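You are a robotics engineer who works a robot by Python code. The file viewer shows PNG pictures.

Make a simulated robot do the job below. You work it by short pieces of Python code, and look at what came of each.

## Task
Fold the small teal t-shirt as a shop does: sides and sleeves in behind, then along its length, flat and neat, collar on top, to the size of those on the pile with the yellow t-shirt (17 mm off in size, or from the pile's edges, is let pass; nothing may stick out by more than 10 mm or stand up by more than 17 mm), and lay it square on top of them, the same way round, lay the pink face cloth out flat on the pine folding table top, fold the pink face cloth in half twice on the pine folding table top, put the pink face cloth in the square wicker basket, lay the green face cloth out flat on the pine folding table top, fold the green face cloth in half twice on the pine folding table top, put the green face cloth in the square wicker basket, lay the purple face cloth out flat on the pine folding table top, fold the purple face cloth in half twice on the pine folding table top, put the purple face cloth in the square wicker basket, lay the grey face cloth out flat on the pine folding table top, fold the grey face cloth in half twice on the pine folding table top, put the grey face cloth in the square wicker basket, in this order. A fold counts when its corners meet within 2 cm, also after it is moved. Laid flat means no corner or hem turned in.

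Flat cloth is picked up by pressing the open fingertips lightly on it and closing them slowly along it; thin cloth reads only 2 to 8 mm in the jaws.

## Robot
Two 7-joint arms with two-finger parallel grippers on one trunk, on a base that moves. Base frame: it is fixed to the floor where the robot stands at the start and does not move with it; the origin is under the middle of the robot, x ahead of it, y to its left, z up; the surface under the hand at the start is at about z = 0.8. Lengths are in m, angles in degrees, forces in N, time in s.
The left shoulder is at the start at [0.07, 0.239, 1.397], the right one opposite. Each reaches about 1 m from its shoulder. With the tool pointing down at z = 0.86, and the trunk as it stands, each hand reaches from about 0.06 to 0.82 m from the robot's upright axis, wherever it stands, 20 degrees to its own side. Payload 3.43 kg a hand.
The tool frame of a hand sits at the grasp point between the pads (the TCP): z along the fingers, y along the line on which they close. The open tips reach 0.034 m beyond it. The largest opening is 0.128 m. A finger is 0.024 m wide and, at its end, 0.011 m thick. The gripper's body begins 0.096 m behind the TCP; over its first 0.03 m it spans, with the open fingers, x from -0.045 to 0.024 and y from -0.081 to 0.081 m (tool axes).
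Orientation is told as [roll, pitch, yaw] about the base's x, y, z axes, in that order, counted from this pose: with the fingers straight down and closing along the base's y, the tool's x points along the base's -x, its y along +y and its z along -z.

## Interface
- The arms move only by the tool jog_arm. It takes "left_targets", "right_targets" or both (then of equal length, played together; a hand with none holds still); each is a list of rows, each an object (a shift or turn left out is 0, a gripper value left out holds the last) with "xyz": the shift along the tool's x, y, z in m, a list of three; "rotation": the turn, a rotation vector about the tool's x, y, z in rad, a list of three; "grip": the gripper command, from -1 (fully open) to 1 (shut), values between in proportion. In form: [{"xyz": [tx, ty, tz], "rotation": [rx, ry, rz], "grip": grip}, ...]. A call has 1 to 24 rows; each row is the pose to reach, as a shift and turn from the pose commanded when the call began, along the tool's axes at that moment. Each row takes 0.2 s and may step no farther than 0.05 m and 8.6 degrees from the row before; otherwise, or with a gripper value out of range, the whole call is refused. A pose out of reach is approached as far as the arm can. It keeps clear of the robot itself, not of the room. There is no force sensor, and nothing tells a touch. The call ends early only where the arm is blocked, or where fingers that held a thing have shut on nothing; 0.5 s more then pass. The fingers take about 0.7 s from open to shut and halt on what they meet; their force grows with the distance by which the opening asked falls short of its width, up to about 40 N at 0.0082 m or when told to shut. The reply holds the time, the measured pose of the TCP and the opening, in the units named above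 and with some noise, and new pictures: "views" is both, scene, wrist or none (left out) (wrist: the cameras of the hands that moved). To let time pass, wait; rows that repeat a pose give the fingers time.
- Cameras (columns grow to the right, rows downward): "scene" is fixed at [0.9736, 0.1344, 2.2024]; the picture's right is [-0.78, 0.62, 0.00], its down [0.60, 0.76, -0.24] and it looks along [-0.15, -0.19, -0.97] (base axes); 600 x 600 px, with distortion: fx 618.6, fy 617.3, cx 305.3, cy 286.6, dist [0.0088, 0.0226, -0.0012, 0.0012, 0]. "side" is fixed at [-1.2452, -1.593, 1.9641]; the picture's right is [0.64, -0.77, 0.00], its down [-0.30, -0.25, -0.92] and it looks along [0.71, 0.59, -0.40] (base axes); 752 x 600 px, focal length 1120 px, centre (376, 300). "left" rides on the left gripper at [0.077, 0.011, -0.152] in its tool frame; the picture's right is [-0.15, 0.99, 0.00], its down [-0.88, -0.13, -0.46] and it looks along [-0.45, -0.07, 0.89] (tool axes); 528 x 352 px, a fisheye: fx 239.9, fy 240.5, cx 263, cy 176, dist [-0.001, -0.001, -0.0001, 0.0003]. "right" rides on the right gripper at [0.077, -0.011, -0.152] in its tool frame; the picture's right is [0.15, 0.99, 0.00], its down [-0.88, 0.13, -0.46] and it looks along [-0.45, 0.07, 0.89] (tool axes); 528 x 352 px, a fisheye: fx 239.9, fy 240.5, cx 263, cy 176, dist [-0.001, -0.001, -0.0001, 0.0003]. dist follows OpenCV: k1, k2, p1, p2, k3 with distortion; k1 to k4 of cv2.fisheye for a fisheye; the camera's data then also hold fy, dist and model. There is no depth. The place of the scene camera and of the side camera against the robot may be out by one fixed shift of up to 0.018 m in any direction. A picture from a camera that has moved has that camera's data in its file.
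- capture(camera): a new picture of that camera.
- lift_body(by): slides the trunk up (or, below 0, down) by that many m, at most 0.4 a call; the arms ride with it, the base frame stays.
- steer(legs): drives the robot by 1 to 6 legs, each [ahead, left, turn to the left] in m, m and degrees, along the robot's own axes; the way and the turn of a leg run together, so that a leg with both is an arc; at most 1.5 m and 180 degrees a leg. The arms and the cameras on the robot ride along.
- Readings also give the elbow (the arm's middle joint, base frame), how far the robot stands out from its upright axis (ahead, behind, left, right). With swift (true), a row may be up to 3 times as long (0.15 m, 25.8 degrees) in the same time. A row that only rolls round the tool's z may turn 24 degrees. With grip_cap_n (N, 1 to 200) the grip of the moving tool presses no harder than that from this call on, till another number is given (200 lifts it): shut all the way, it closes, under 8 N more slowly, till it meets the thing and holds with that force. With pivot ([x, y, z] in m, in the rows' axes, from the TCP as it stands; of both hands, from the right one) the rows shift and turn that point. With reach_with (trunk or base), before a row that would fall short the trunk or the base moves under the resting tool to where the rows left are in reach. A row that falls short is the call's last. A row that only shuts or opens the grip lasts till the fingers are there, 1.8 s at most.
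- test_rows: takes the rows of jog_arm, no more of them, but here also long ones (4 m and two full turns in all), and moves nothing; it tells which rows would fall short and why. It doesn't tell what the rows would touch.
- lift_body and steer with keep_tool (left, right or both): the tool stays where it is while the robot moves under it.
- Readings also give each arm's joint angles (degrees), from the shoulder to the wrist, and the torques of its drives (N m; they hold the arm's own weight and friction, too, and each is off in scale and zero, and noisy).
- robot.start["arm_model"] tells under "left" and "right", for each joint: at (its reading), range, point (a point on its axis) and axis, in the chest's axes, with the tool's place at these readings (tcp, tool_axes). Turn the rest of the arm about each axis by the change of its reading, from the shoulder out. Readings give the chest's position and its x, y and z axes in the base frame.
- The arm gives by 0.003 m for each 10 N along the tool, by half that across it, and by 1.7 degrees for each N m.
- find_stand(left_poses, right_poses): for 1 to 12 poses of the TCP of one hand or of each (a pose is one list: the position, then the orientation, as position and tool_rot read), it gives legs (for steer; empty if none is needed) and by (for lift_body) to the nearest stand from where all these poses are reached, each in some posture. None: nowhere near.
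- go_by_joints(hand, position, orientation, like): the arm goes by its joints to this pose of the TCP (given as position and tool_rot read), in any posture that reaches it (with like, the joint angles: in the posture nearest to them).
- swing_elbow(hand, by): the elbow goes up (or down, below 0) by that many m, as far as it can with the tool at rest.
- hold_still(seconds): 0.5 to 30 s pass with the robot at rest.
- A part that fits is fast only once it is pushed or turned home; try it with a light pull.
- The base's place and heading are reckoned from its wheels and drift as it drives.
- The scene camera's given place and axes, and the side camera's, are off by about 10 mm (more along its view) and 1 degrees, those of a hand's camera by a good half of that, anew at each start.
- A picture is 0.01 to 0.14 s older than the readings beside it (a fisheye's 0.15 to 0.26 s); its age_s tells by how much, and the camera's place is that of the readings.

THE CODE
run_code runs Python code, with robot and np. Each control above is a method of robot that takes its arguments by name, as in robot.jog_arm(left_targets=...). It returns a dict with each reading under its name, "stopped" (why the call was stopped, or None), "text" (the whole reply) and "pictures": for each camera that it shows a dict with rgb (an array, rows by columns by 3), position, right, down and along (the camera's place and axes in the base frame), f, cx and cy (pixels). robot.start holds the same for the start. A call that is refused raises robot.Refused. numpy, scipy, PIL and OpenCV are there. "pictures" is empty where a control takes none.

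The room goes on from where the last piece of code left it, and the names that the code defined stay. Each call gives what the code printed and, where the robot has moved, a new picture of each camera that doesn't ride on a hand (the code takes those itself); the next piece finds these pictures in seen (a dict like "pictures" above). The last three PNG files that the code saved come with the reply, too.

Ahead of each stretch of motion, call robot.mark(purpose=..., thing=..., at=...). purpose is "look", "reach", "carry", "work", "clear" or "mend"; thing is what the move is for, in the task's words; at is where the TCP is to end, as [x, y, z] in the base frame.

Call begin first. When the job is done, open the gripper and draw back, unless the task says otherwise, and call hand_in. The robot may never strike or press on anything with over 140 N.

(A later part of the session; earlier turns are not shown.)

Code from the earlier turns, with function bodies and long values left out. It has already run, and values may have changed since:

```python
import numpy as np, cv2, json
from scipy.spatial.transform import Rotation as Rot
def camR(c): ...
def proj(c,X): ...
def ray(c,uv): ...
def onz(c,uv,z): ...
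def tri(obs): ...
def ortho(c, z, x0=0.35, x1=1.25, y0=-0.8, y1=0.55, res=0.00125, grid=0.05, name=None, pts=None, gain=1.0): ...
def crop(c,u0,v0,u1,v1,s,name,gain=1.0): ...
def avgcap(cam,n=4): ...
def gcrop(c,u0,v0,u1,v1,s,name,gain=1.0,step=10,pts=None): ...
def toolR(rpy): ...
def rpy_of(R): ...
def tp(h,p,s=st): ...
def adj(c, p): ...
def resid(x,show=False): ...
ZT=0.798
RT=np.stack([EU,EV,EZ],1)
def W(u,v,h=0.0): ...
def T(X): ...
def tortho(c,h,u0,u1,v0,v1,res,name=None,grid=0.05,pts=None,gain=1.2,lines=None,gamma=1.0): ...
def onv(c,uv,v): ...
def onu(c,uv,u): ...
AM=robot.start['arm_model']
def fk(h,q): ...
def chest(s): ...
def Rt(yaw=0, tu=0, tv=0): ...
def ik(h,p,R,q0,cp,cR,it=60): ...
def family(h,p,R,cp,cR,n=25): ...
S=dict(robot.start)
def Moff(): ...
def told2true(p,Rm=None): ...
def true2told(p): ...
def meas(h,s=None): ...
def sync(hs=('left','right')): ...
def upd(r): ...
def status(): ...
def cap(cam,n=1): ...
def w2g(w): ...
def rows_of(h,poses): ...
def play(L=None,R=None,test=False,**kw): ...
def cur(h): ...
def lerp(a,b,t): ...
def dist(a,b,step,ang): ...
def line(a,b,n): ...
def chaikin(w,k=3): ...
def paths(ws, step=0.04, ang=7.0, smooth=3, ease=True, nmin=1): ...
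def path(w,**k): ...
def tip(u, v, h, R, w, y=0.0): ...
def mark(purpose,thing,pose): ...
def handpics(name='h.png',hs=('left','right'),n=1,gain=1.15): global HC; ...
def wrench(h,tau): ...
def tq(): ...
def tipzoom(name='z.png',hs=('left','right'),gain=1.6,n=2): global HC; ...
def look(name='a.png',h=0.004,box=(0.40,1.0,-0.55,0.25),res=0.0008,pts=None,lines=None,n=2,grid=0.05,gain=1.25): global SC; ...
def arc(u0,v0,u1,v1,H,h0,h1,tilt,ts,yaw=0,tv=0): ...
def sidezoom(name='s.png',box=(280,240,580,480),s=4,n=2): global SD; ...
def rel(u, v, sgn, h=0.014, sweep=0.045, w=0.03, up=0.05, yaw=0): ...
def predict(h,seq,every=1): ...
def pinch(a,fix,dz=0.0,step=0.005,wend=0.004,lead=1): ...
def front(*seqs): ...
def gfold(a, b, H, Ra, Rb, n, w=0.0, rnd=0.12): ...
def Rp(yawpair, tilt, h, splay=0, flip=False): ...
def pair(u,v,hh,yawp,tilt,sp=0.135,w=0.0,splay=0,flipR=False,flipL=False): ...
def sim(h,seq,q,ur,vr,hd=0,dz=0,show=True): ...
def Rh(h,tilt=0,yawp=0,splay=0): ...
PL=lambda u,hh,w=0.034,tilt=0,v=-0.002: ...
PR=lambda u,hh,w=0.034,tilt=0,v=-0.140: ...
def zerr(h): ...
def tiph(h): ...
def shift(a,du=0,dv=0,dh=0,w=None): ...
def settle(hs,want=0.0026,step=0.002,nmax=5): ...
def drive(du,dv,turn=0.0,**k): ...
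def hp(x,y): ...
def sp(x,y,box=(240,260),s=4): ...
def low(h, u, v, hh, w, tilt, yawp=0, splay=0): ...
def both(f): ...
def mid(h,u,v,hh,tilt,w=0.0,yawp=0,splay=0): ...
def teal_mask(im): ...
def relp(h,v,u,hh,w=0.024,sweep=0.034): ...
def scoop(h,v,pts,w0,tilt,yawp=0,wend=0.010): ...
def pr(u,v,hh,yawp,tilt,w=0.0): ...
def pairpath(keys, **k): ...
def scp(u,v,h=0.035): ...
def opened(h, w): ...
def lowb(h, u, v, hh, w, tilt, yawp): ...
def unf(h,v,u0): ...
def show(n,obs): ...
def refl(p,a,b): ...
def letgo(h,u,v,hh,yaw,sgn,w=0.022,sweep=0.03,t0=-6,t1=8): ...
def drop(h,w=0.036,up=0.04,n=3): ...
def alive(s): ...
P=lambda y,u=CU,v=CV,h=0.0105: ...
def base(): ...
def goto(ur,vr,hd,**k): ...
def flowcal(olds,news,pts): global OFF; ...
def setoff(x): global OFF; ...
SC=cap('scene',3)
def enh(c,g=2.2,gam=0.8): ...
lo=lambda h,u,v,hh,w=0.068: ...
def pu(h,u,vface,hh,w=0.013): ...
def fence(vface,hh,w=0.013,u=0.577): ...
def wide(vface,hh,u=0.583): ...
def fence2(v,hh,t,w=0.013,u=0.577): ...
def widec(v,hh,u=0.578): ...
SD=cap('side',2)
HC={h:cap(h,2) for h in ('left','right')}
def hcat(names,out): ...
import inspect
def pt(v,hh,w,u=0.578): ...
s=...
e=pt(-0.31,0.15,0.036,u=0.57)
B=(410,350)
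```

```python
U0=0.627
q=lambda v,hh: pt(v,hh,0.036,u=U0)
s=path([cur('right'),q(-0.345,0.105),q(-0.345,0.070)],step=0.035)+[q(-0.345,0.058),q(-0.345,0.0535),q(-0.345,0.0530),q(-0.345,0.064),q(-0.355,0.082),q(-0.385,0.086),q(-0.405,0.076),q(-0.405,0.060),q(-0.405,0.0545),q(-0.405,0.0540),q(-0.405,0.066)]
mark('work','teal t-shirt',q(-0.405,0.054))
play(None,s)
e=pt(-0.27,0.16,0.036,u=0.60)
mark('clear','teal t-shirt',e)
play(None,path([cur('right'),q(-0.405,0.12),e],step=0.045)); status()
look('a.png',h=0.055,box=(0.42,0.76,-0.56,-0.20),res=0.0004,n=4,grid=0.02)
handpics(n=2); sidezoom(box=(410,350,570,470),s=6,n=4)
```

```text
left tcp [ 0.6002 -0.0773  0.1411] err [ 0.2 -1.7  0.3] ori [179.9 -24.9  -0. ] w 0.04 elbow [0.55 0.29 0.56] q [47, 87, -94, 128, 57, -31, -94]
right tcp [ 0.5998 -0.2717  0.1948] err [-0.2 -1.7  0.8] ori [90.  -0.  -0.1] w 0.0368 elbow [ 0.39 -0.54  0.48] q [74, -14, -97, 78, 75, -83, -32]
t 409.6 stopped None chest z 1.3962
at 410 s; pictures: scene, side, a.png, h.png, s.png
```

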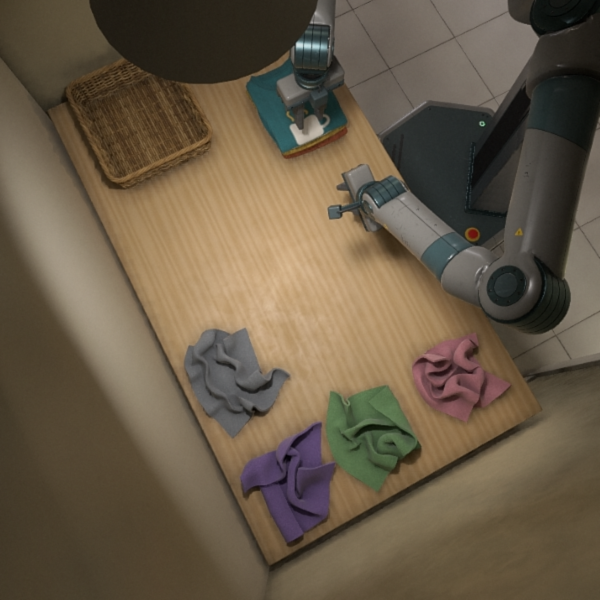

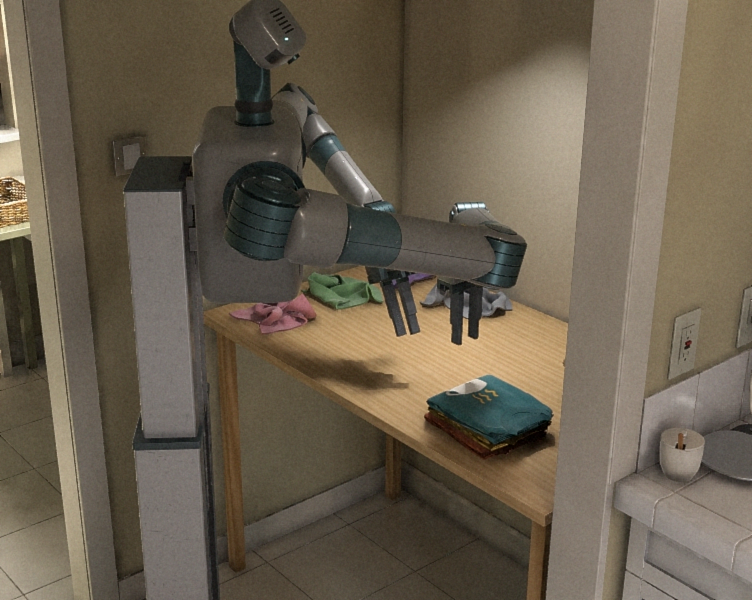

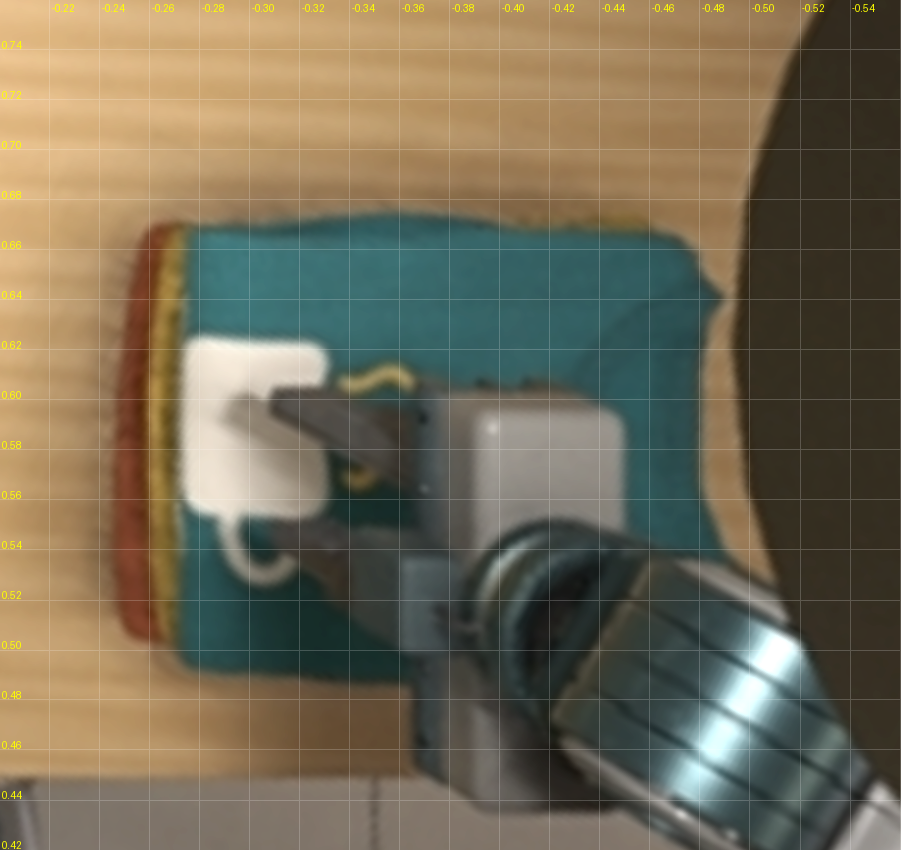

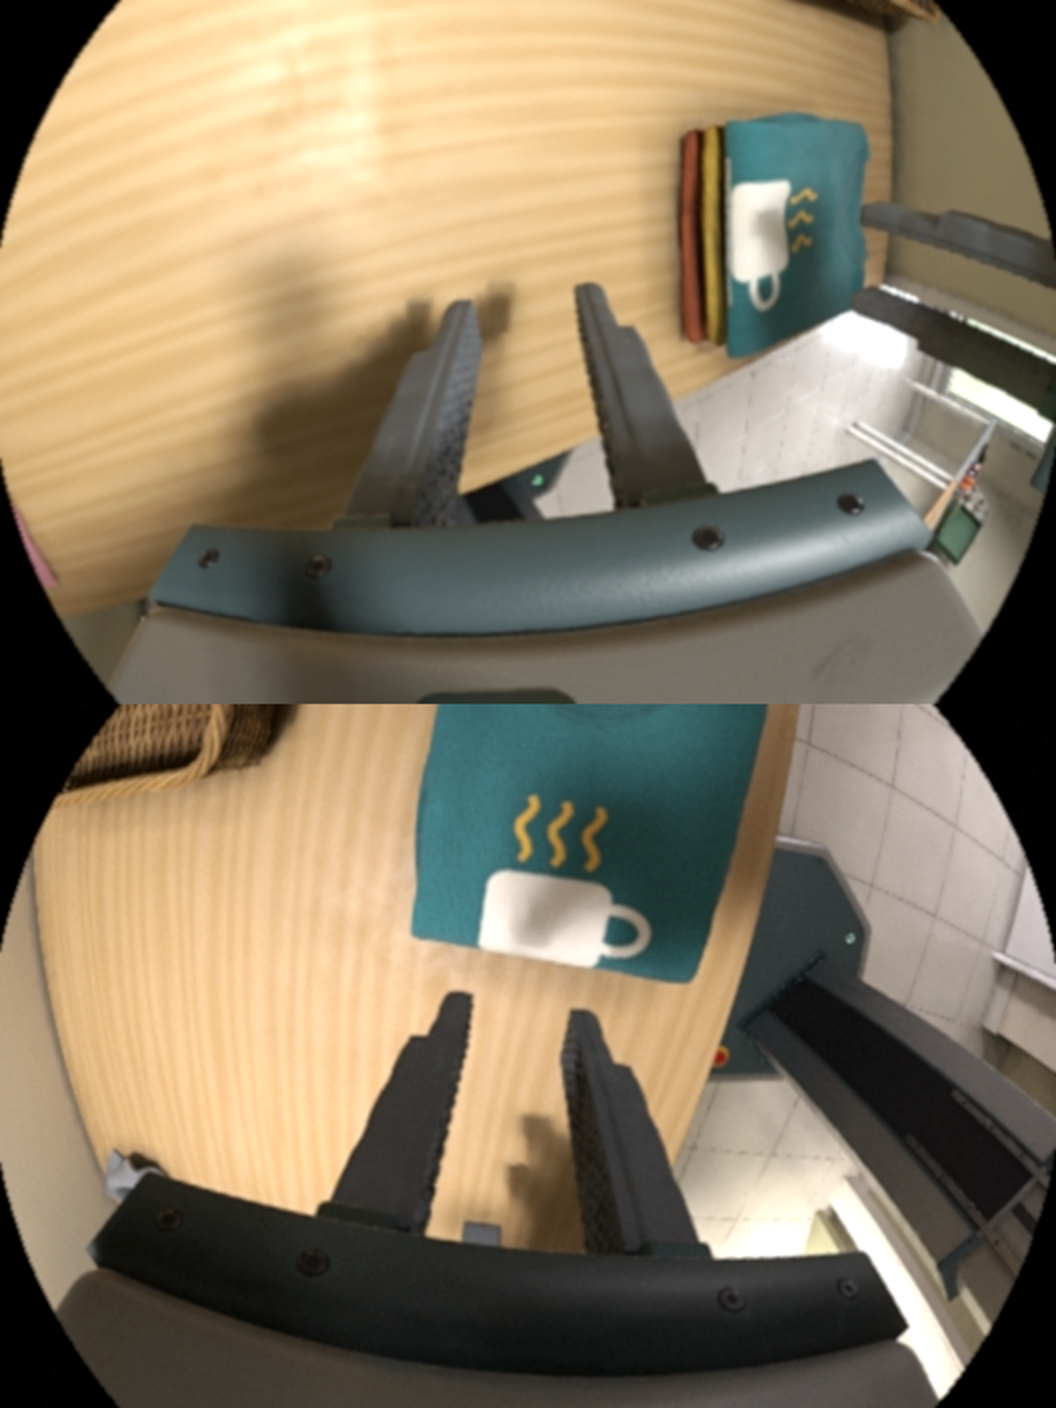

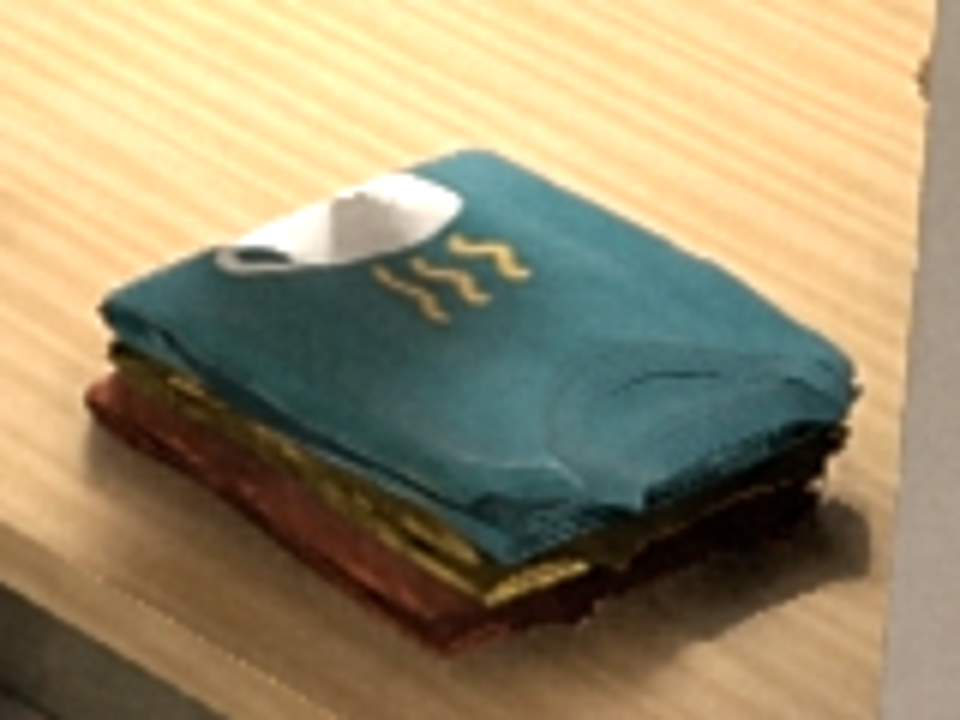

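```python
print({k:v for k,v in S.items() if k not in('pictures','text')})
for h in ('left','right'):
    am=robot.start['arm_model'][h]
    print(h,[j['range'] for j in am['joints']] if isinstance(am,dict) and 'joints' in am else am)
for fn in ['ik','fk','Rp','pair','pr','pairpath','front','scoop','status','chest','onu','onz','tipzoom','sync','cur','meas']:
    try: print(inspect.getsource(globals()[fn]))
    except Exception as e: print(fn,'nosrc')
look('a.png',h=0.01,box=(0.44,0.68,0.26,0.50),res=0.00025,n=8,grid=0.02,gain=1.45)
SD=cap('side',8); gcrop(SD,220,260,400,345,6,'s.png',1.5,0)
tortho(SC,0.0,0.72,1.12,-0.72,-0.30,0.0005,'b.png',grid=0.05,gain=1.8)
```

```text
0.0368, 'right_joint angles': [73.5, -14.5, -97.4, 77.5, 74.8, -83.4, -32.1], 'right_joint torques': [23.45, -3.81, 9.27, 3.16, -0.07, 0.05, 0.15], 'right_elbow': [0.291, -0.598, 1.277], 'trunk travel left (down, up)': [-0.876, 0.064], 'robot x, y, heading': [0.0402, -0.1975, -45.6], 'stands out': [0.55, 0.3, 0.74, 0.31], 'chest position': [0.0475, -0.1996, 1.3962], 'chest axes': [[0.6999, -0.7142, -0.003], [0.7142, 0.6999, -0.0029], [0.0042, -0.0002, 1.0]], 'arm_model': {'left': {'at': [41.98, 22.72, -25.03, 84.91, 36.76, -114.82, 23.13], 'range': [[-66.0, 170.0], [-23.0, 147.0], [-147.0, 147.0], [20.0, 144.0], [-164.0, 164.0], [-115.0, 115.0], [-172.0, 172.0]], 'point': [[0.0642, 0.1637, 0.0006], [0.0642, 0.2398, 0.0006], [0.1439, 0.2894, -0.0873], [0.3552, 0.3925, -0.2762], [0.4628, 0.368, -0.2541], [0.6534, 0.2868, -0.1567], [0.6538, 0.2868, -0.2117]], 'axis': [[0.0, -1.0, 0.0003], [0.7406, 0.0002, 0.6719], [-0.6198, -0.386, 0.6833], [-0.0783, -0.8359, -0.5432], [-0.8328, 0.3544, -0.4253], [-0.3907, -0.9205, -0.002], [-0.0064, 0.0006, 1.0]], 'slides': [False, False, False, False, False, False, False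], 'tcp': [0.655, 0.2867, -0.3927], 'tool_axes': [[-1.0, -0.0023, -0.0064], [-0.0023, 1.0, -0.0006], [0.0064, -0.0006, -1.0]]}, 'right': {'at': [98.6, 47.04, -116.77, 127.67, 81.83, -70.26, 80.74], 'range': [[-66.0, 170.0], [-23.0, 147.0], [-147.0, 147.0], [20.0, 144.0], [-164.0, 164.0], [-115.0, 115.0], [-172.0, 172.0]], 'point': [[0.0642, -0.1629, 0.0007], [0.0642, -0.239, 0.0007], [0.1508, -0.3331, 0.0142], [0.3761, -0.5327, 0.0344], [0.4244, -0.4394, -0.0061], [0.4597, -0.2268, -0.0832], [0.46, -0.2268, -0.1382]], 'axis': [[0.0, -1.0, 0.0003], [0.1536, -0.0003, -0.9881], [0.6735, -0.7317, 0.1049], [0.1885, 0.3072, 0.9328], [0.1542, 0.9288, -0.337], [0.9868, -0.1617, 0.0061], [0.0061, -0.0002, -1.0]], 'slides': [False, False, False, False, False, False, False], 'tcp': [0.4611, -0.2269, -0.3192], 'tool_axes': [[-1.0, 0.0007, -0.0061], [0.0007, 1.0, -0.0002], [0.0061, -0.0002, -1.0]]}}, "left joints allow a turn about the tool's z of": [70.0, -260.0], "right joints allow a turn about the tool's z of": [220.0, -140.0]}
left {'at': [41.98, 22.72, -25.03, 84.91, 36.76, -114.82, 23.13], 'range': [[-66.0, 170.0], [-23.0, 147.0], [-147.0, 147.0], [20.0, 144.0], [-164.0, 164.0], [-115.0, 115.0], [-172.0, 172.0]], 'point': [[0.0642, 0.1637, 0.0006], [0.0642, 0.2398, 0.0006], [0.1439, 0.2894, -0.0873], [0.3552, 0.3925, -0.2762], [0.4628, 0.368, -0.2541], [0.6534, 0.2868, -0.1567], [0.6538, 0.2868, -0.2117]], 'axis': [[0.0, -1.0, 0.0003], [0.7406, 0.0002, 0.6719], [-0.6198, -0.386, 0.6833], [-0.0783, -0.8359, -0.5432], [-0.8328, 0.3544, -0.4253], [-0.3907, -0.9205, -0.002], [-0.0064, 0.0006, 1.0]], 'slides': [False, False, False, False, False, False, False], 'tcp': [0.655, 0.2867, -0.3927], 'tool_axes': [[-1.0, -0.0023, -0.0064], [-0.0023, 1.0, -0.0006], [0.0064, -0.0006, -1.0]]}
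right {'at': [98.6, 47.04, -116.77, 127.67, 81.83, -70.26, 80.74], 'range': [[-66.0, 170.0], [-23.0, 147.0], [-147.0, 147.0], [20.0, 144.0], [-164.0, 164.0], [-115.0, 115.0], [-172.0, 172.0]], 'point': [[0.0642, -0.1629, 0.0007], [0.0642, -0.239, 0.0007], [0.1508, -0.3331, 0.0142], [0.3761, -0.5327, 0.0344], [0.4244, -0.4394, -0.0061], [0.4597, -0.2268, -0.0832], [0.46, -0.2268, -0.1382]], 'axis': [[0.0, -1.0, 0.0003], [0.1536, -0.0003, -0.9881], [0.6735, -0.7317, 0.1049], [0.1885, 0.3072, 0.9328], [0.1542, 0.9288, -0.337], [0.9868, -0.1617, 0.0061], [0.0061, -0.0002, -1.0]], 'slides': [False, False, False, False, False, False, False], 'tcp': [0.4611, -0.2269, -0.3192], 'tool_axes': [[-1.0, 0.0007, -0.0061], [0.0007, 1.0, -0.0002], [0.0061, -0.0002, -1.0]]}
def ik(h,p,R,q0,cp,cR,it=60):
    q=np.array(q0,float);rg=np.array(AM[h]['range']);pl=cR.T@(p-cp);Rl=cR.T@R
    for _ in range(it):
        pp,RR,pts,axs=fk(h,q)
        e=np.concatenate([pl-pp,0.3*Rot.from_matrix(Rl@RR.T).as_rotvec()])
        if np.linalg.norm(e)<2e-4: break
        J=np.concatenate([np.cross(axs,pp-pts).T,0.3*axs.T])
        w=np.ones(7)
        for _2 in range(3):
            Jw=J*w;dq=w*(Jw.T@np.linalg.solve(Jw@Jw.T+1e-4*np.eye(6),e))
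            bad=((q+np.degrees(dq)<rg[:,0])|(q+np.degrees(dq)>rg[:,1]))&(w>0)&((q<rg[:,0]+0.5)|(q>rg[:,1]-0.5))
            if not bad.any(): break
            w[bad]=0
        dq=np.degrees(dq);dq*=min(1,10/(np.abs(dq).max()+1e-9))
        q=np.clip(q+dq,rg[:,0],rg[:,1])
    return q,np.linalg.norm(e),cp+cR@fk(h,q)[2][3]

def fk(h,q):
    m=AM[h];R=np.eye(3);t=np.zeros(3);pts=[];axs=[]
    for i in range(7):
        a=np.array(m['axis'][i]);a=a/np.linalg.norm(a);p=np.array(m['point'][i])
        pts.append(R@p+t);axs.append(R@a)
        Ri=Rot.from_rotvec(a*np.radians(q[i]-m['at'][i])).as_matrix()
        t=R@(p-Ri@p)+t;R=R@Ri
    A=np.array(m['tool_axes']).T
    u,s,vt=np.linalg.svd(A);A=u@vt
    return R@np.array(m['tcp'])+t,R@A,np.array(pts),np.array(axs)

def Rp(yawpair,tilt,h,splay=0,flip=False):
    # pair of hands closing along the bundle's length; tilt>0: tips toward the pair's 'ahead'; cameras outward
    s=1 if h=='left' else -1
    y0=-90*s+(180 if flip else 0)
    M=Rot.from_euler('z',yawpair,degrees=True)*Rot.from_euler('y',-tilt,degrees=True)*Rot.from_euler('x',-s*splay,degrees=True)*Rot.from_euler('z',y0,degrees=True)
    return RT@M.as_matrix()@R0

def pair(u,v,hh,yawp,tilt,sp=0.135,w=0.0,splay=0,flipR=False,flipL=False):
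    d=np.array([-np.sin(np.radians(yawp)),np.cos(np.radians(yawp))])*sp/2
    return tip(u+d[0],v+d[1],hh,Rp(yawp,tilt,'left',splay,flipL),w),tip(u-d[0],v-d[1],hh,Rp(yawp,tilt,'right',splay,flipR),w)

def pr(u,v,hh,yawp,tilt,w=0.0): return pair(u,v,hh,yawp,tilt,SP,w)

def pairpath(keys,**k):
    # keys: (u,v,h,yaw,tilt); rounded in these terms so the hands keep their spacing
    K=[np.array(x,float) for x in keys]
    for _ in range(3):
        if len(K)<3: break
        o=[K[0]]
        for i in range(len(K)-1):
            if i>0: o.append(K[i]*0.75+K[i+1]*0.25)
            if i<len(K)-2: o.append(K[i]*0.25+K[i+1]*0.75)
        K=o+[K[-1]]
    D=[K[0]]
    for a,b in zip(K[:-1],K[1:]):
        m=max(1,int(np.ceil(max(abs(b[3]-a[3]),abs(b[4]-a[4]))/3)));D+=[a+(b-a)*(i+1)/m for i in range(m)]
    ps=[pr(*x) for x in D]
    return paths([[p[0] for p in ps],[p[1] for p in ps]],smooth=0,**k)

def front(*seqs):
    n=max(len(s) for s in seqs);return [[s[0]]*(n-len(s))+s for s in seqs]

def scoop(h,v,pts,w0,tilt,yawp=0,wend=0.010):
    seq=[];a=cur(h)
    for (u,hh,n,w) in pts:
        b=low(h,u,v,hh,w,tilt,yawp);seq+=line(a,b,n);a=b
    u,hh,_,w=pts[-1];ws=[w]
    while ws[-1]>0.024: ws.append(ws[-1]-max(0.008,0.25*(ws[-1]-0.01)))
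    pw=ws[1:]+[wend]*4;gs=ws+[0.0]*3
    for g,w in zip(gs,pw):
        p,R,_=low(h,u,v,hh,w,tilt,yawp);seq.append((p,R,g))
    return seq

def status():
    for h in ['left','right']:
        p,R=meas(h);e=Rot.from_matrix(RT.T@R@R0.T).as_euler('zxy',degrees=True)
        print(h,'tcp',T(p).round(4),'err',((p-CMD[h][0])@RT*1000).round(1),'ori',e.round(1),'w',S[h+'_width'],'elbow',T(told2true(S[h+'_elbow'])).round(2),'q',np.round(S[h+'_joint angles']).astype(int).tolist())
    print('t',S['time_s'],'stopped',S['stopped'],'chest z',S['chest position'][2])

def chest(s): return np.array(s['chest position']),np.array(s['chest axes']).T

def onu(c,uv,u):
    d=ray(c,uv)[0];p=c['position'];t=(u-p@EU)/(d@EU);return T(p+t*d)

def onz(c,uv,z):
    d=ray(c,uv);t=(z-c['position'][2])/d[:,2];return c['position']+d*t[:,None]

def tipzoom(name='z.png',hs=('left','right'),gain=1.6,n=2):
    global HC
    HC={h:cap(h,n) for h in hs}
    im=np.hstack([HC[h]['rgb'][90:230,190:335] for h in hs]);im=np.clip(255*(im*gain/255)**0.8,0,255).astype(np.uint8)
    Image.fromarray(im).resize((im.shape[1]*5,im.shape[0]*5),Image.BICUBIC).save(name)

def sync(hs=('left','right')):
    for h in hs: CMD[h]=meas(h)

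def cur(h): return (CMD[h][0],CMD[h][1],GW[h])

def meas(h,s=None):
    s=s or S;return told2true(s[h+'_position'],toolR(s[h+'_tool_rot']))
at 410 s; pictures: a.png, s.png, b.png
```

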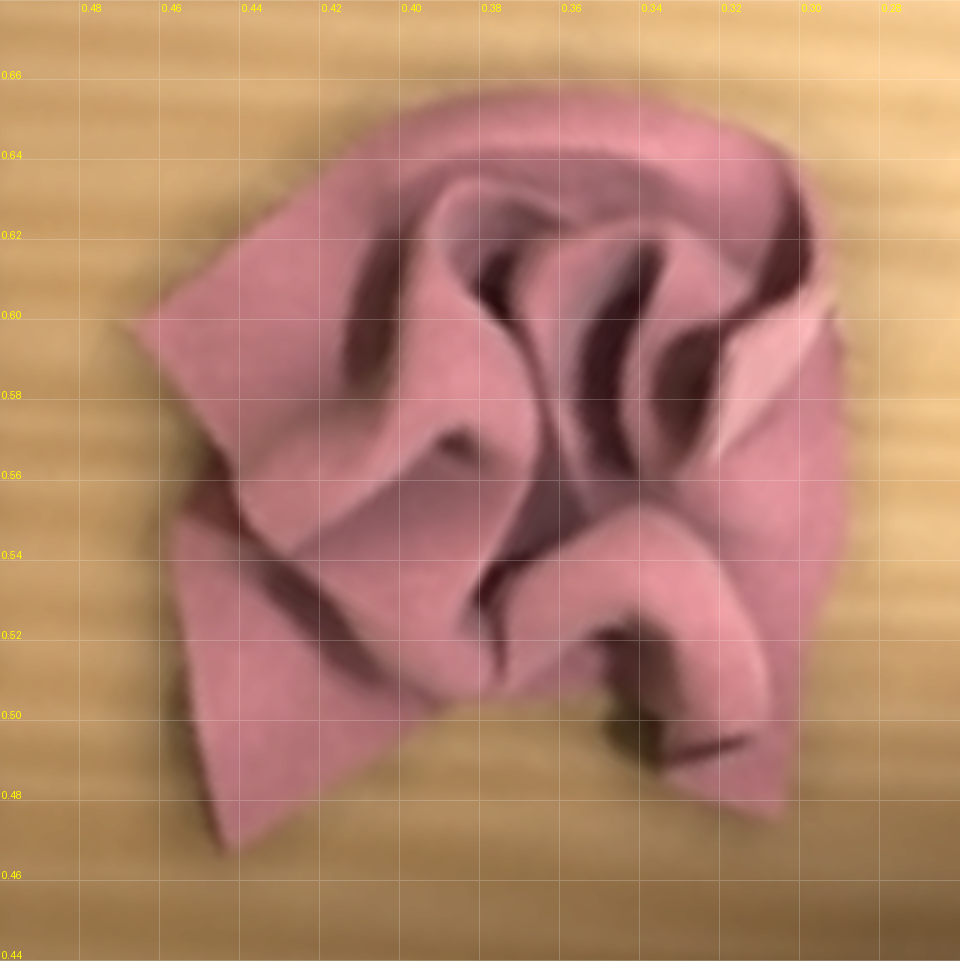

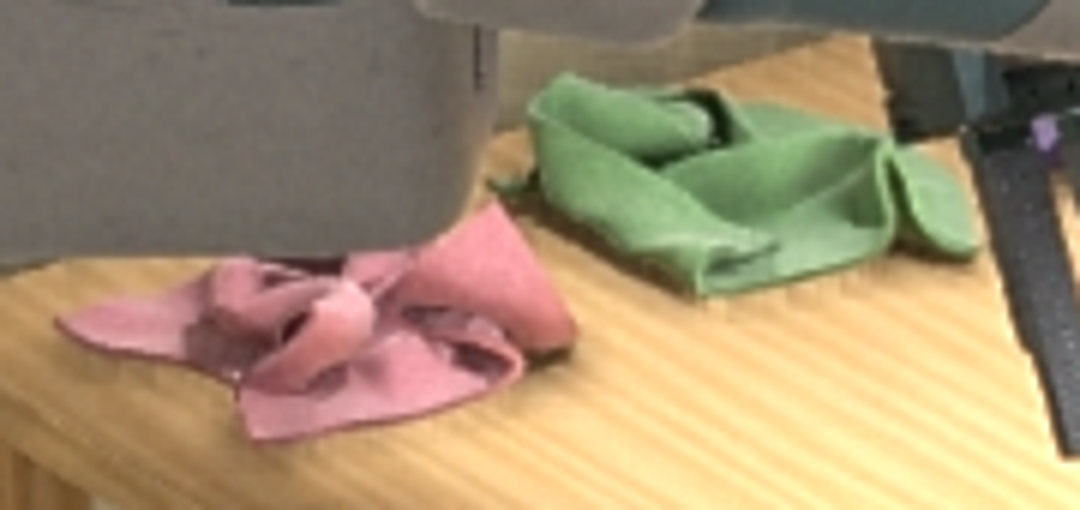

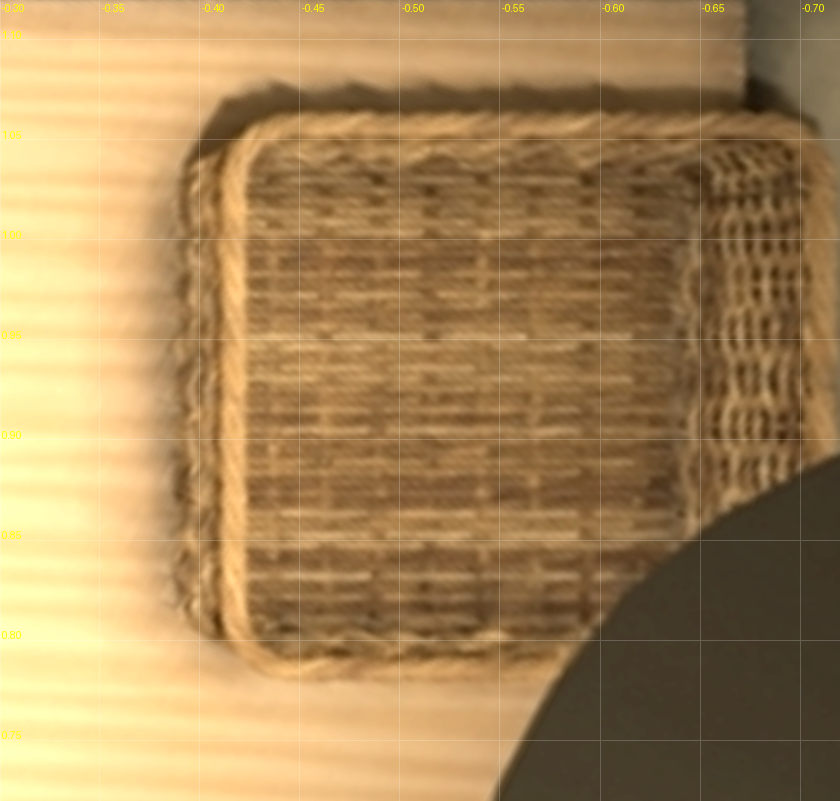

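```python
B6=(220,260)
pA=show('A',[(SC,scp(0.466,0.443,0.01)),(SD,sp(55,320,B6,6))])
pB=show('B',[(SC,scp(0.475,0.305,0.01)),(SD,sp(253,440,B6,6))])
pD=show('D',[(SC,scp(0.606,0.292,0.01)),(SD,sp(497,202,B6,6))])
show('G1',[(SC,scp(0.831,0.265,0.01)),(SD,sp(980,255,B6,6))])
show('G3',[(SC,scp(0.766,0.325,0.01)),(SD,sp(780,243,B6,6))])
def stand(ur,vr,hd,dz=0):
    c,s_=np.cos(np.radians(hd)),np.sin(np.radians(hd))
    return W(ur+0.006*c,vr+0.006*s_,1.3966-ZT+dz),RT@Rot.from_euler('z',hd,degrees=True).as_matrix()
def swivels(h,pose,st,n=60,seed=0):
    cp,cR=stand(*st);rs=np.random.RandomState(seed);rg=np.array(AM[h]['range']);out=[]
    for i in range(n):
        q0=np.array([rs.uniform(10,140),rs.uniform(-15,110),rs.uniform(-145,0),rs.uniform(50,130),rs.uniform(0,110),rs.uniform(-110,-20),rs.uniform(-60,60)])
        q,e,el=ik(h,pose[0],pose[1],q0,cp,cR)
        if e<1e-3: out.append((T(el),q))
    out.sort(key=lambda x:x[0][2]);return out
PA=tip(0.49,0.43,0.003,Rt(-90,15,0),0.04)
for st in [(0.15,0.0,0),(0.2,0.0,0),(0.12,-0.08,20)]:
    o=swivels('left',PA,st);print(st,len(o))
    for e,q in o[::max(1,len(o)//9)]+o[-1:]: print('  ',e.round(2),q.round().astype(int).tolist())
```

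```text
A [0.467  0.4433 0.0166] [0.0015 0.0015]
B [0.4733 0.3057 0.0076] [0.0011 0.0011]
D [0.6114 0.3009 0.077 ] [0.0129 0.0129]
G1 [0.8309 0.2648 0.0072] [0.0002 0.0002]
G3 [0.7662 0.3249 0.0107] [0.0002 0.0002]
(0.15, 0.0, 0) 58
   [0.17 0.48 0.24] [-13, 34, -9, 120, 17, -104, -70]
   [0.26 0.59 0.36] [4, 58, -44, 120, 32, -90, -40]
   [0.29 0.6  0.38] [13, 62, -56, 120, 35, -86, -34]
   [0.31 0.61 0.41] [23, 64, -70, 120, 37, -82, -29]
   [0.33 0.61 0.42] [30, 65, -79, 120, 38, -80, -26]
   [0.36 0.62 0.44] [41, 65, -93, 120, 39, -76, -21]
   [0.38 0.61 0.46] [51, 65, -106, 120, 39, -73, -17]
   [0.4  0.61 0.47] [59, 63, -116, 120, 40, -70, -13]
   [0.44 0.59 0.5 ] [72, 59, -134, 120, 40, -64, -5]
   [0.48 0.57 0.53] [80, 53, -147, 120, 40, -58, 3]
   [0.48 0.57 0.53] [80, 53, -147, 120, 40, -58, 3]
(0.2, 0.0, 0) 58
   [0.16 0.45 0.24] [-22, 29, -1, 125, 12, -103, -75]
   [0.28 0.6  0.37] [-4, 61, -42, 125, 29, -88, -36]
   [0.31 0.62 0.39] [6, 65, -56, 125, 31, -85, -30]
   [0.34 0.62 0.42] [19, 67, -73, 125, 32, -81, -23]
   [0.36 0.62 0.43] [27, 68, -83, 125, 33, -79, -20]
   [0.39 0.62 0.45] [38, 68, -96, 125, 33, -76, -16]
   [0.41 0.62 0.46] [48, 67, -108, 125, 33, -73, -12]
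   [0.43 0.62 0.47] [56, 66, -119, 125, 33, -71, -8]
   [0.47 0.6  0.5 ] [69, 61, -136, 125, 33, -66, 0]
   [0.51 0.59 0.51] [76, 57, -147, 125, 32, -62, 7]
   [0.51 0.59 0.51] [76, 57, -147, 125, 32, -62, 7]
(0.12, -0.08, 20) 59
   [0.16 0.4  0.24] [15, 30, -29, 100, 19, -101, -82]
   [0.18 0.49 0.33] [31, 44, -59, 100, 36, -90, -62]
   [0.19 0.5  0.34] [33, 44, -62, 100, 37, -89, -60]
   [0.2  0.51 0.36] [39, 46, -71, 100, 41, -85, -56]
   [0.22 0.52 0.39] [46, 47, -82, 100, 44, -81, -51]
   [0.24 0.53 0.41] [53, 48, -92, 100, 47, -77, -47]
   [0.26 0.54 0.44] [60, 47, -103, 100, 50, -72, -43]
   [0.28 0.54 0.46] [66, 46, -111, 100, 52, -68, -39]
   [0.33 0.52 0.52] [80, 39, -133, 100, 57, -56, -29]
   [0.37 0.5  0.55] [86, 34, -145, 100, 59, -48, -23]
   [0.38 0.5  0.55] [86, 33, -147, 100, 59, -47, -22]
at 410 s; pictures: none, as the robot has not moved
```

```python
def cyc(uc,vc,yw,a=0.28,sp2=0.12):
    e1=np.array([np.cos(np.radians(yw)),np.sin(np.radians(yw))]);e2=np.array([-e1[1],e1[0]]);C=np.array([uc,vc]);K=[]
    def P(x,y,hh,yaw,tilt,sp): 
        c=C+e1*x+e2*y;return pair(c[0],c[1],hh,yw+yaw,tilt,sp)
    K.append(('hang',P(0.16,0,0.31,0,25,0.24)));K.append(('mid',P(0.02,0,0.14,0,30,0.24)));K.append(('laid',P(-0.13,0,0.005,0,30,0.24)))
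    K.append(('f1a',P(0.125,0,0.003,0,0,0.24)));K.append(('f1m',P(0,0,0.12,0,15,0.24)));K.append(('f1e',P(-0.125,0,0.008,0,30,0.24)))
    K.append(('up',P(-0.1,0.05,0.08,45,10,0.19)))
    K.append(('f2a',P(-0.07,0.125,0.005,90,0,sp2)));K.append(('f2m',P(-0.07,0,0.12,90,15,sp2)));K.append(('f2e',P(-0.07,-0.125,0.012,90,30,sp2)))
    return K
def segd(a,b,c,d):
    t=np.linspace(0,1,15)[:,None];P=a+(b-a)*t;Q=c+(d-c)*t
    return np.linalg.norm(P[:,None]-Q[None],axis=2).min()
def armsegs(h,q,cp,cR):
    p,R,pts,_=fk(h,q);X=lambda x:cp+cR@x
    return [(X(pts[1]),X(pts[3]),0.065),(X(pts[3]),X(pts[5]),0.048),(X(pts[5]),X(p-R[:,2]*0.13),0.045)]
def runsim(K,st,q0,verbose=True):
    cp,cR=stand(*st);q=dict(q0);prev=None
    for name,ps in K:
        line_=name.ljust(6)
        for h,i in(('left',0),('right',1)):
            if ps[i] is None: continue
            seq=[ps[i]] if prev is None or prev[i] is None else line(prev[i],ps[i],8)
            for p,R,w in seq: q[h],e,el=ik(h,p,R,q[h],cp,cR)
            line_+=' | %s el %s q %s %s'%(h[0],T(el).round(2),q[h].round().astype(int).tolist(),'' if e<1e-3 else 'RES %.3f'%e)
        sl,sr=armsegs('left',q['left'],cp,cR),armsegs('right',q['right'],cp,cR)
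        gap=min(segd(a,b,c,d)-r1-r2 for a,b,r1 in sl for c,d,r2 in sr)
        if verbose: print(line_,'gap %.3f'%gap)
        prev=ps
    return q
q0={'left':np.array([30,40,-55,105,36,-88,-60.]),'right':np.array([60,10,-90,80,70,-80,-30.])}
pick=[('pickAB',(tip(0.49,0.43,0.003,Rt(-90,15,0),0.04),tip(0.487,0.315,0.003,Rt(90,5,0),0.04)))]
pickBD=[('pickBD',(tip(0.487,0.312,0.003,Rt(0,10,0),0.04),tip(0.60,0.305,0.05,Rt(180,20,0),0.04)))]
for st,c in [((0.12,-0.10,25),(0.65,0.09,-5)),((0.15,-0.08,25),(0.66,0.09,-10))]:
    print(st,c);runsim(pick+cyc(*c),st,q0);runsim(pickBD,st,q0)
```

```text
(0.12, -0.1, 25) (0.65, 0.09, -5)
pickAB | l el [0.17 0.46 0.32] q [34, 39, -59, 95, 35, -90, -68]  | r el [ 0.53 -0.04  0.35] q [52, -13, -90, 61, 53, -75, 12]  gap -0.027
hang   | l el [0.42 0.34 0.42] q [63, 7, -50, 81, 43, -94, -68]  | r el [ 0.7  -0.37  0.54] q [79, 40, -83, 114, 58, -99, 11]  gap 0.144
mid    | l el [0.26 0.39 0.29] q [38, 23, -54, 105, 31, -81, -61]  | r el [ 0.67 -0.32  0.41] q [61, 31, -97, 124, 33, -103, 33]  gap 0.144
laid   | l el [0.11 0.4  0.26] q [18, 35, -57, 112, 19, -66, -58]  | r el [ 0.59 -0.26  0.3 ] q [44, 19, -108, 116, 16, -107, 46]  gap 0.144
f1a    | l el [0.46 0.2  0.4 ] q [58, -11, -59, 20, 45, -72, -90] RES 0.009 | r el [ 0.67 -0.33  0.41] q [61, 33, -94, 80, 68, -67, -7]  gap 0.142
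f1m    | l el [0.3  0.38 0.31] q [44, 20, -57, 98, 40, -92, -62]  | r el [ 0.68 -0.34  0.44] q [65, 34, -97, 120, 48, -90, 30]  gap 0.144
f1e    | l el [0.11 0.41 0.26] q [20, 35, -59, 112, 19, -66, -57]  | r el [ 0.6  -0.25  0.32] q [49, 18, -113, 117, 20, -105, 50]  gap 0.144
up     | l el [0.18 0.34 0.23] q [21, 22, -45, 118, 23, -111, -22]  | r el [ 0.69 -0.25  0.47] q [73, 23, -110, 107, 56, -68, -10]  gap 0.094
f2a    | l el [0.2  0.26 0.2 ] q [18, 10, -31, 97, 18, -107, 3]  | r el [ 0.63 -0.08  0.44] q [69, -2, -112, 58, 83, -61, -84]  gap 0.024
f2m    | l el [0.37 0.33 0.34] q [51, 11, -83, 110, 46, -114, 61]  | r el [ 0.71 -0.28  0.52] q [80, 27, -113, 107, 65, -53, -61]  gap 0.024
f2e    | l el [0.39 0.16 0.3 ] q [43, -12, -100, 82, 34, -113, 68]  | r el [ 0.65 -0.44  0.44] q [62, 48, -114, 110, 34, -30, -59]  gap 0.024
pickBD | l el [0.16 0.33 0.22] q [17, 21, -36, 102, 18, -106, 12]  | r el [ 0.62 -0.11  0.4 ] q [62, 2, -96, 72, 62, -56, -79]  gap 0.026
(0.15, -0.08, 25) (0.66, 0.09, -10)
pickAB | l el [0.18 0.48 0.31] q [31, 41, -59, 101, 34, -92, -64]  | r el [ 0.56 -0.03  0.34] q [51, -10, -91, 69, 50, -78, 18]  gap -0.027
hang   | l el [0.46 0.35 0.42] q [62, 6, -51, 84, 44, -94, -69]  | r el [ 0.73 -0.37  0.53] q [77, 43, -82, 122, 59, -104, 19]  gap 0.144
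mid    | l el [0.29 0.4  0.29] q [37, 23, -55, 107, 32, -81, -64]  | r el [ 0.69 -0.3   0.4 ] q [59, 31, -97, 128, 33, -109, 41]  gap 0.144
laid   | l el [0.13 0.43 0.26] q [17, 36, -57, 113, 21, -64, -63]  | r el [ 0.6  -0.23  0.28] q [42, 16, -109, 117, 17, -111, 52]  gap 0.144
f1a    | l el [0.49 0.2  0.4 ] q [58, -13, -59, 20, 44, -73, -93]  | r el [ 0.69 -0.35  0.41] q [59, 37, -94, 89, 65, -68, 3]  gap 0.142
f1m    | l el [0.33 0.39 0.31] q [42, 19, -57, 100, 40, -93, -65]  | r el [ 0.7  -0.32  0.43] q [63, 34, -98, 125, 47, -94, 39]  gap 0.144
f1e    | l el [0.14 0.43 0.26] q [18, 36, -58, 113, 21, -64, -63]  | r el [ 0.62 -0.22  0.3 ] q [47, 15, -113, 117, 21, -110, 57]  gap 0.144
up     | l el [0.2  0.36 0.23] q [20, 22, -45, 120, 23, -111, -27]  | r el [ 0.72 -0.23  0.46] q [72, 23, -110, 112, 53, -71, -1]  gap 0.094
f2a    | l el [0.23 0.28 0.2 ] q [17, 9, -31, 99, 17, -108, -1]  | r el [ 0.67 -0.08  0.44] q [70, 1, -113, 65, 80, -61, -74]  gap 0.024
f2m    | l el [0.39 0.35 0.33] q [51, 11, -85, 114, 45, -115, 60]  | r el [ 0.74 -0.27  0.52] q [80, 29, -114, 112, 60, -55, -50]  gap 0.024
f2e    | l el [0.41 0.18 0.29] q [43, -11, -104, 87, 34, -114, 69]  | r el [ 0.67 -0.44  0.43] q [59, 49, -115, 116, 21, -36, -45]  gap 0.024
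pickBD | l el [0.16 0.35 0.21] q [14, 22, -37, 108, 16, -107, 14]  | r el [ 0.66 -0.11  0.39] q [62, 4, -97, 80, 57, -58, -72]  gap 0.026
at 410 s; pictures: none, as the robot has not moved
```

```python
def cyc(uc,vc,yw,a=0.28,sp2=0.115,spl=6,s2=90):
    e1=np.array([np.cos(np.radians(yw)),np.sin(np.radians(yw))]);e2=np.array([-e1[1],e1[0]]);C=np.array([uc,vc]);K=[];sg=np.sign(s2)
    def P(x,y,hh,yaw,tilt,sp,splay=0): 
        c=C+e1*x+e2*y;return pair(c[0],c[1],hh,yw+yaw,tilt,sp,splay=splay)
    K.append(('hang',P(0.16,0,0.31,0,25,0.24)));K.append(('mid',P(0.02,0,0.14,0,30,0.24)));K.append(('laid',P(-0.13,0,0.005,0,25,0.24)))
    K.append(('f1a',P(0.125,0,0.003,0,0,0.24)));K.append(('f1m',P(0,0,0.12,0,15,0.24)));K.append(('f1e',P(-0.125,0,0.008,0,25,0.24)))
    K.append(('up',P(-0.1,0.05*sg,0.08,45*sg,10,0.19)))
    K.append(('f2a',P(-0.07,0.125*sg,0.005,s2,0,sp2,spl)));K.append(('f2m',P(-0.07,0,0.12,s2,12,sp2,spl)));K.append(('f2e',P(-0.07,-0.125*sg,0.012,s2,25,sp2,spl)))
    return K
print(T(pair(0.6,0,0,0,0,0.12,splay=10)[0][0]))
q0={'left':np.array([40,30,-55,105,36,-88,-60.]),'right':np.array([50,25,-80,100,50,-80,30.])}
for st,c,k in [((0.14,-0.04,0),(0.68,-0.02,0),dict(spl=0)),((0.14,-0.04,0),(0.68,-0.02,0),dict(spl=-8)),((0.14,-0.06,8),(0.68,0.02,-10),dict(spl=0)),((0.14,-0.04,0),(0.68,-0.02,25),dict(spl=0,s2=-90))]:
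    print(st,c,k);runsim(cyc(*c,**k),st,q0)
```

```text
[0.6        0.06590404 0.03348346]
(0.14, -0.04, 0) (0.68, -0.02, 0) {'spl': 0}
hang   | l el [0.56 0.34 0.39] q [55, 22, -45, 104, 38, -108, -40]  | r el [ 0.6  -0.45  0.53] q [79, 28, -82, 102, 58, -87, -17]  gap 0.144
mid    | l el [0.42 0.39 0.28] q [30, 30, -55, 123, 17, -97, -29]  | r el [ 0.54 -0.48  0.41] q [61, 32, -95, 121, 29, -87, 3]  gap 0.144
laid   | l el [0.31 0.41 0.24] q [12, 34, -64, 123, 2, -88, -21]  | r el [ 0.48 -0.47  0.32] q [45, 30, -105, 121, 12, -87, 13]  gap 0.144
f1a    | l el [0.52 0.28 0.32] q [45, 15, -55, 64, 43, -87, -53]  | r el [ 0.58 -0.36  0.4 ] q [62, 15, -93, 62, 71, -69, -39]  gap 0.144
f1m    | l el [0.45 0.38 0.29] q [35, 29, -55, 116, 34, -102, -29]  | r el [ 0.56 -0.47  0.44] q [66, 31, -97, 114, 49, -81, -1]  gap 0.144
f1e    | l el [0.32 0.42 0.24] q [15, 34, -67, 123, 4, -88, -19]  | r el [ 0.5  -0.46  0.34] q [49, 29, -109, 121, 14, -86, 16]  gap 0.144
up     | l el [0.4  0.38 0.26] q [27, 29, -67, 130, 30, -115, 31]  | r el [ 0.61 -0.39  0.47] q [73, 18, -110, 105, 58, -64, -38]  gap 0.094
f2a    | l el [0.34 0.37 0.23] q [17, 26, -49, 113, 31, -103, 55]  | r el [ 0.6  -0.18  0.44] q [69, -9, -115, 66, 79, -62, -98]  gap 0.017
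f2m    | l el [0.54 0.26 0.33] q [50, 12, -81, 112, 54, -114, 93]  | r el [ 0.62 -0.38  0.52] q [80, 18, -112, 100, 76, -56, -93]  gap 0.018
f2e    | l el [0.51 0.07 0.32] q [47, -13, -93, 70, 46, -108, 86]  | r el [ 0.54 -0.51  0.45] q [68, 36, -114, 94, 81, -34, -121]  gap 0.011
(0.14, -0.04, 0) (0.68, -0.02, 0) {'spl': -8}
hang   | l el [0.56 0.34 0.39] q [55, 22, -45, 104, 38, -108, -40]  | r el [ 0.6  -0.45  0.53] q [79, 28, -82, 102, 58, -87, -17]  gap 0.144
mid    | l el [0.42 0.39 0.28] q [30, 30, -55, 123, 17, -97, -29]  | r el [ 0.54 -0.48  0.41] q [61, 32, -95, 121, 29, -87, 3]  gap 0.144
laid   | l el [0.31 0.41 0.24] q [12, 34, -64, 123, 2, -88, -21]  | r el [ 0.48 -0.47  0.32] q [45, 30, -105, 121, 12, -87, 13]  gap 0.144
f1a    | l el [0.52 0.28 0.32] q [45, 15, -55, 64, 43, -87, -53]  | r el [ 0.58 -0.36  0.4 ] q [62, 15, -93, 62, 71, -69, -39]  gap 0.144
f1m    | l el [0.45 0.38 0.29] q [35, 29, -55, 116, 34, -102, -29]  | r el [ 0.56 -0.47  0.44] q [66, 31, -97, 114, 49, -81, -1]  gap 0.144
f1e    | l el [0.32 0.42 0.24] q [15, 34, -67, 123, 4, -88, -19]  | r el [ 0.5  -0.46  0.34] q [49, 29, -109, 121, 14, -86, 16]  gap 0.144
up     | l el [0.4  0.38 0.26] q [27, 29, -67, 130, 30, -115, 31]  | r el [ 0.61 -0.39  0.47] q [73, 18, -110, 105, 58, -64, -38]  gap 0.094
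f2a    | l el [0.36 0.35 0.23] q [19, 24, -47, 108, 38, -107, 52]  | r el [ 0.6  -0.18  0.44] q [70, -9, -119, 73, 68, -61, -85]  gap -0.056
f2m    | l el [0.54 0.25 0.33] q [49, 12, -77, 106, 60, -115, 89]  | r el [ 0.62 -0.38  0.53] q [82, 18, -116, 107, 63, -55, -79]  gap -0.056
f2e    | l el [0.51 0.06 0.32] q [47, -14, -89, 63, 51, -108, 82]  | r el [ 0.55 -0.51  0.47] q [71, 36, -122, 101, 56, -27, -94]  gap -0.056
(0.14, -0.06, 8) (0.68, 0.02, -10) {'spl': 0}
hang   | l el [0.53 0.34 0.4 ] q [59, 17, -48, 94, 43, -99, -56]  | r el [ 0.64 -0.44  0.53] q [78, 33, -81, 110, 56, -97, 1]  gap 0.144
mid    | l el [0.38 0.41 0.29] q [34, 30, -54, 115, 27, -86, -48]  | r el [ 0.6  -0.41  0.4 ] q [60, 28, -96, 123, 30, -100, 22]  gap 0.144
laid   | l el [0.25 0.45 0.26] q [15, 39, -59, 119, 15, -75, -43]  | r el [ 0.54 -0.37  0.3 ] q [44, 21, -106, 118, 16, -100, 33]  gap 0.144
f1a    | l el [0.52 0.24 0.35] q [51, 5, -58, 47, 44, -81, -74]  | r el [ 0.61 -0.38  0.4 ] q [60, 24, -91, 74, 67, -70, -18]  gap 0.144
f1m    | l el [0.41 0.4  0.31] q [39, 27, -55, 108, 39, -95, -50]  | r el [ 0.61 -0.42  0.43] q [64, 30, -95, 118, 47, -90, 19]  gap 0.144
f1e    | l el [0.26 0.45 0.27] q [17, 39, -60, 119, 15, -75, -42]  | r el [ 0.56 -0.36  0.31] q [48, 20, -110, 119, 19, -99, 37]  gap 0.144
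up     | l el [0.28 0.37 0.23] q [16, 26, -45, 126, 22, -114, -9]  | r el [ 0.64 -0.34  0.46] q [71, 18, -108, 106, 55, -70, -20]  gap 0.094
f2a    | l el [0.27 0.3  0.2 ] q [11, 15, -29, 107, 19, -109, 15]  | r el [ 0.61 -0.15  0.43] q [68, -8, -111, 58, 79, -64, -89]  gap 0.019
f2m    | l el [0.48 0.31 0.33] q [48, 15, -80, 115, 49, -115, 72]  | r el [ 0.66 -0.35  0.51] q [79, 20, -110, 103, 70, -58, -72]  gap 0.019
f2e    | l el [0.47 0.14 0.29] q [43, -7, -95, 85, 38, -113, 76]  | r el [ 0.59 -0.49  0.44] q [65, 40, -114, 106, 51, -35, -79]  gap 0.019
(0.14, -0.04, 0) (0.68, -0.02, 25) {'spl': 0, 's2': -90}
hang   | l el [0.55 0.4  0.43] q [61, 31, -58, 115, 45, -115, -3]  | r el [ 0.62 -0.41  0.54] q [81, 22, -83, 90, 64, -75, -45]  gap 0.144
mid    | l el [0.48 0.37 0.32] q [43, 28, -76, 125, 19, -113, 12]  | r el [ 0.54 -0.5   0.43] q [62, 35, -91, 113, 36, -67, -29]  gap 0.144
laid   | l el [0.4  0.32 0.24] q [28, 21, -88, 118, 6, -108, 22]  | r el [ 0.45 -0.55  0.36] q [46, 43, -98, 117, 19, -63, -22]  gap 0.144
f1a    | l el [0.5  0.37 0.34] q [46, 28, -69, 81, 53, -83, -17]  | r el [ 0.59 -0.26  0.41] q [64, 2, -93, 41, 75, -68, -73]  gap 0.144
f1m    | l el [0.49 0.39 0.33] q [45, 30, -73, 121, 38, -105, 13]  | r el [ 0.57 -0.47  0.46] q [69, 31, -96, 105, 55, -70, -34]  gap 0.144
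f1e    | l el [0.43 0.33 0.25] q [31, 21, -92, 119, 9, -107, 26]  | r el [ 0.47 -0.54  0.38] q [50, 42, -102, 117, 19, -62, -20]  gap 0.144
up     | l el [0.55 0.33 0.37] q [55, 22, -87, 108, 47, -86, -24]  | r el [ 0.48 -0.51  0.37] q [49, 38, -87, 124, 42, -93, 16]  gap 0.094
f2a    | l el [0.58 0.15 0.38] q [60, -3, -95, 61, 64, -74, -86]  | r el [ 0.46 -0.48  0.32] q [40, 33, -74, 104, 48, -86, 42]  gap 0.019
f2m    | l el [0.57 0.35 0.42] q [64, 25, -91, 106, 61, -74, -72]  | r el [ 0.53 -0.36  0.32] q [48, 15, -80, 115, 47, -115, 66]  gap 0.019
f2e    | l el [0.45 0.48 0.38] q [48, 46, -93, 111, 45, -47, -80]  | r el [ 0.49 -0.19  0.28] q [42, -7, -97, 88, 35, -113, 72]  gap 0.019
at 410 s; pictures: none, as the robot has not moved
```

```python
def qnow(): return {h:np.array(S[h+'_joint angles'],float) for h in('left','right')}
def simbase(st1,q,poses,n=12,st0=None):
    st0=np.array(st0 if st0 is not None else base());q=dict(q);E={h:[] for h in q}
    for i in range(1,n+1):
        st=st0+(np.array(st1)-st0)*i/n;cp,cR=stand(*st)
        for h in q: q[h],e,el=ik(h,poses[h][0],poses[h][1],q[h],cp,cR);E[h].append(T(el))
    for h in q: print(h,'elbow v',np.array(E[h])[:,1].round(2).tolist(),E[h][-1].round(2),q[h].round().astype(int).tolist())
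    return q
PS=(0.12,-0.09,22)
q1=simbase(PS,qnow(),{h:cur(h) for h in('left','right')})
hovL=tip(0.487,0.25,0.11,Rt(0,5,0),0.04); hovR=tip(0.615,0.24,0.15,Rt(180,20,0),0.04)
K=[('now',(cur('left'),cur('right'))),('half',(tip(0.55,0.11,0.13,Rt(-90,-8,0),0.04),tip(0.64,-0.04,0.17,Rt(135,10,0),0.04))),('hov',(hovL,hovR))]+pickBD
q2=runsim(K,PS,q1)
# epipolar line of D
for hh in (0.03,0.04,0.05,0.06,0.07):
    X=onz(SD,sp(497,202,B6,6),ZT+hh)[0];print(hh,T(X).round(3),T(onz(SC,proj(SC,X)[0],ZT+0.01)[0]).round(3))
```

```text
left elbow v [0.31, 0.32, 0.33, 0.34, 0.34, 0.34, 0.34, 0.34, 0.33, 0.33, 0.33, 0.32] [0.44 0.32 0.4 ] [63, 7, -94, 93, 74, -62, -116]
right elbow v [-0.55, -0.56, -0.57, -0.58, -0.58, -0.59, -0.59, -0.59, -0.6, -0.6, -0.59, -0.59] [ 0.57 -0.59  0.53] [68, 71, -98, 134, 64, -75, 0]
now    | l el [0.44 0.32 0.4 ] q [63, 7, -94, 93, 74, -62, -116]  | r el [ 0.57 -0.59  0.53] q [68, 71, -98, 134, 64, -75, 0]  gap 0.168
half   | l el [0.37 0.43 0.41] q [61, 25, -86, 110, 66, -84, -28]  | r el [ 0.67 -0.42  0.5 ] q [74, 43, -97, 120, 69, -71, -34]  gap 0.134
hov    | l el [0.26 0.48 0.37] q [49, 37, -75, 118, 53, -99, 53]  | r el [ 0.67 -0.18  0.48] q [74, 11, -99, 91, 68, -59, -72]  gap 0.047
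pickBD | l el [0.23 0.48 0.35] q [43, 39, -80, 105, 43, -87, 45]  | r el [ 0.62 -0.11  0.42] q [66, -1, -102, 71, 66, -52, -79]  gap 0.026
0.03 [0.671 0.404 0.03 ] [0.667 0.406 0.01 ]
0.04 [0.657 0.385 0.04 ] [0.651 0.387 0.01 ]
0.05 [0.643 0.365 0.05 ] [0.634 0.367 0.01 ]
0.06 [0.629 0.346 0.06 ] [0.617 0.348 0.01 ]
0.07 [0.615 0.327 0.07 ] [0.6   0.328 0.01 ]
at 410 s; pictures: none, as the robot has not moved
```

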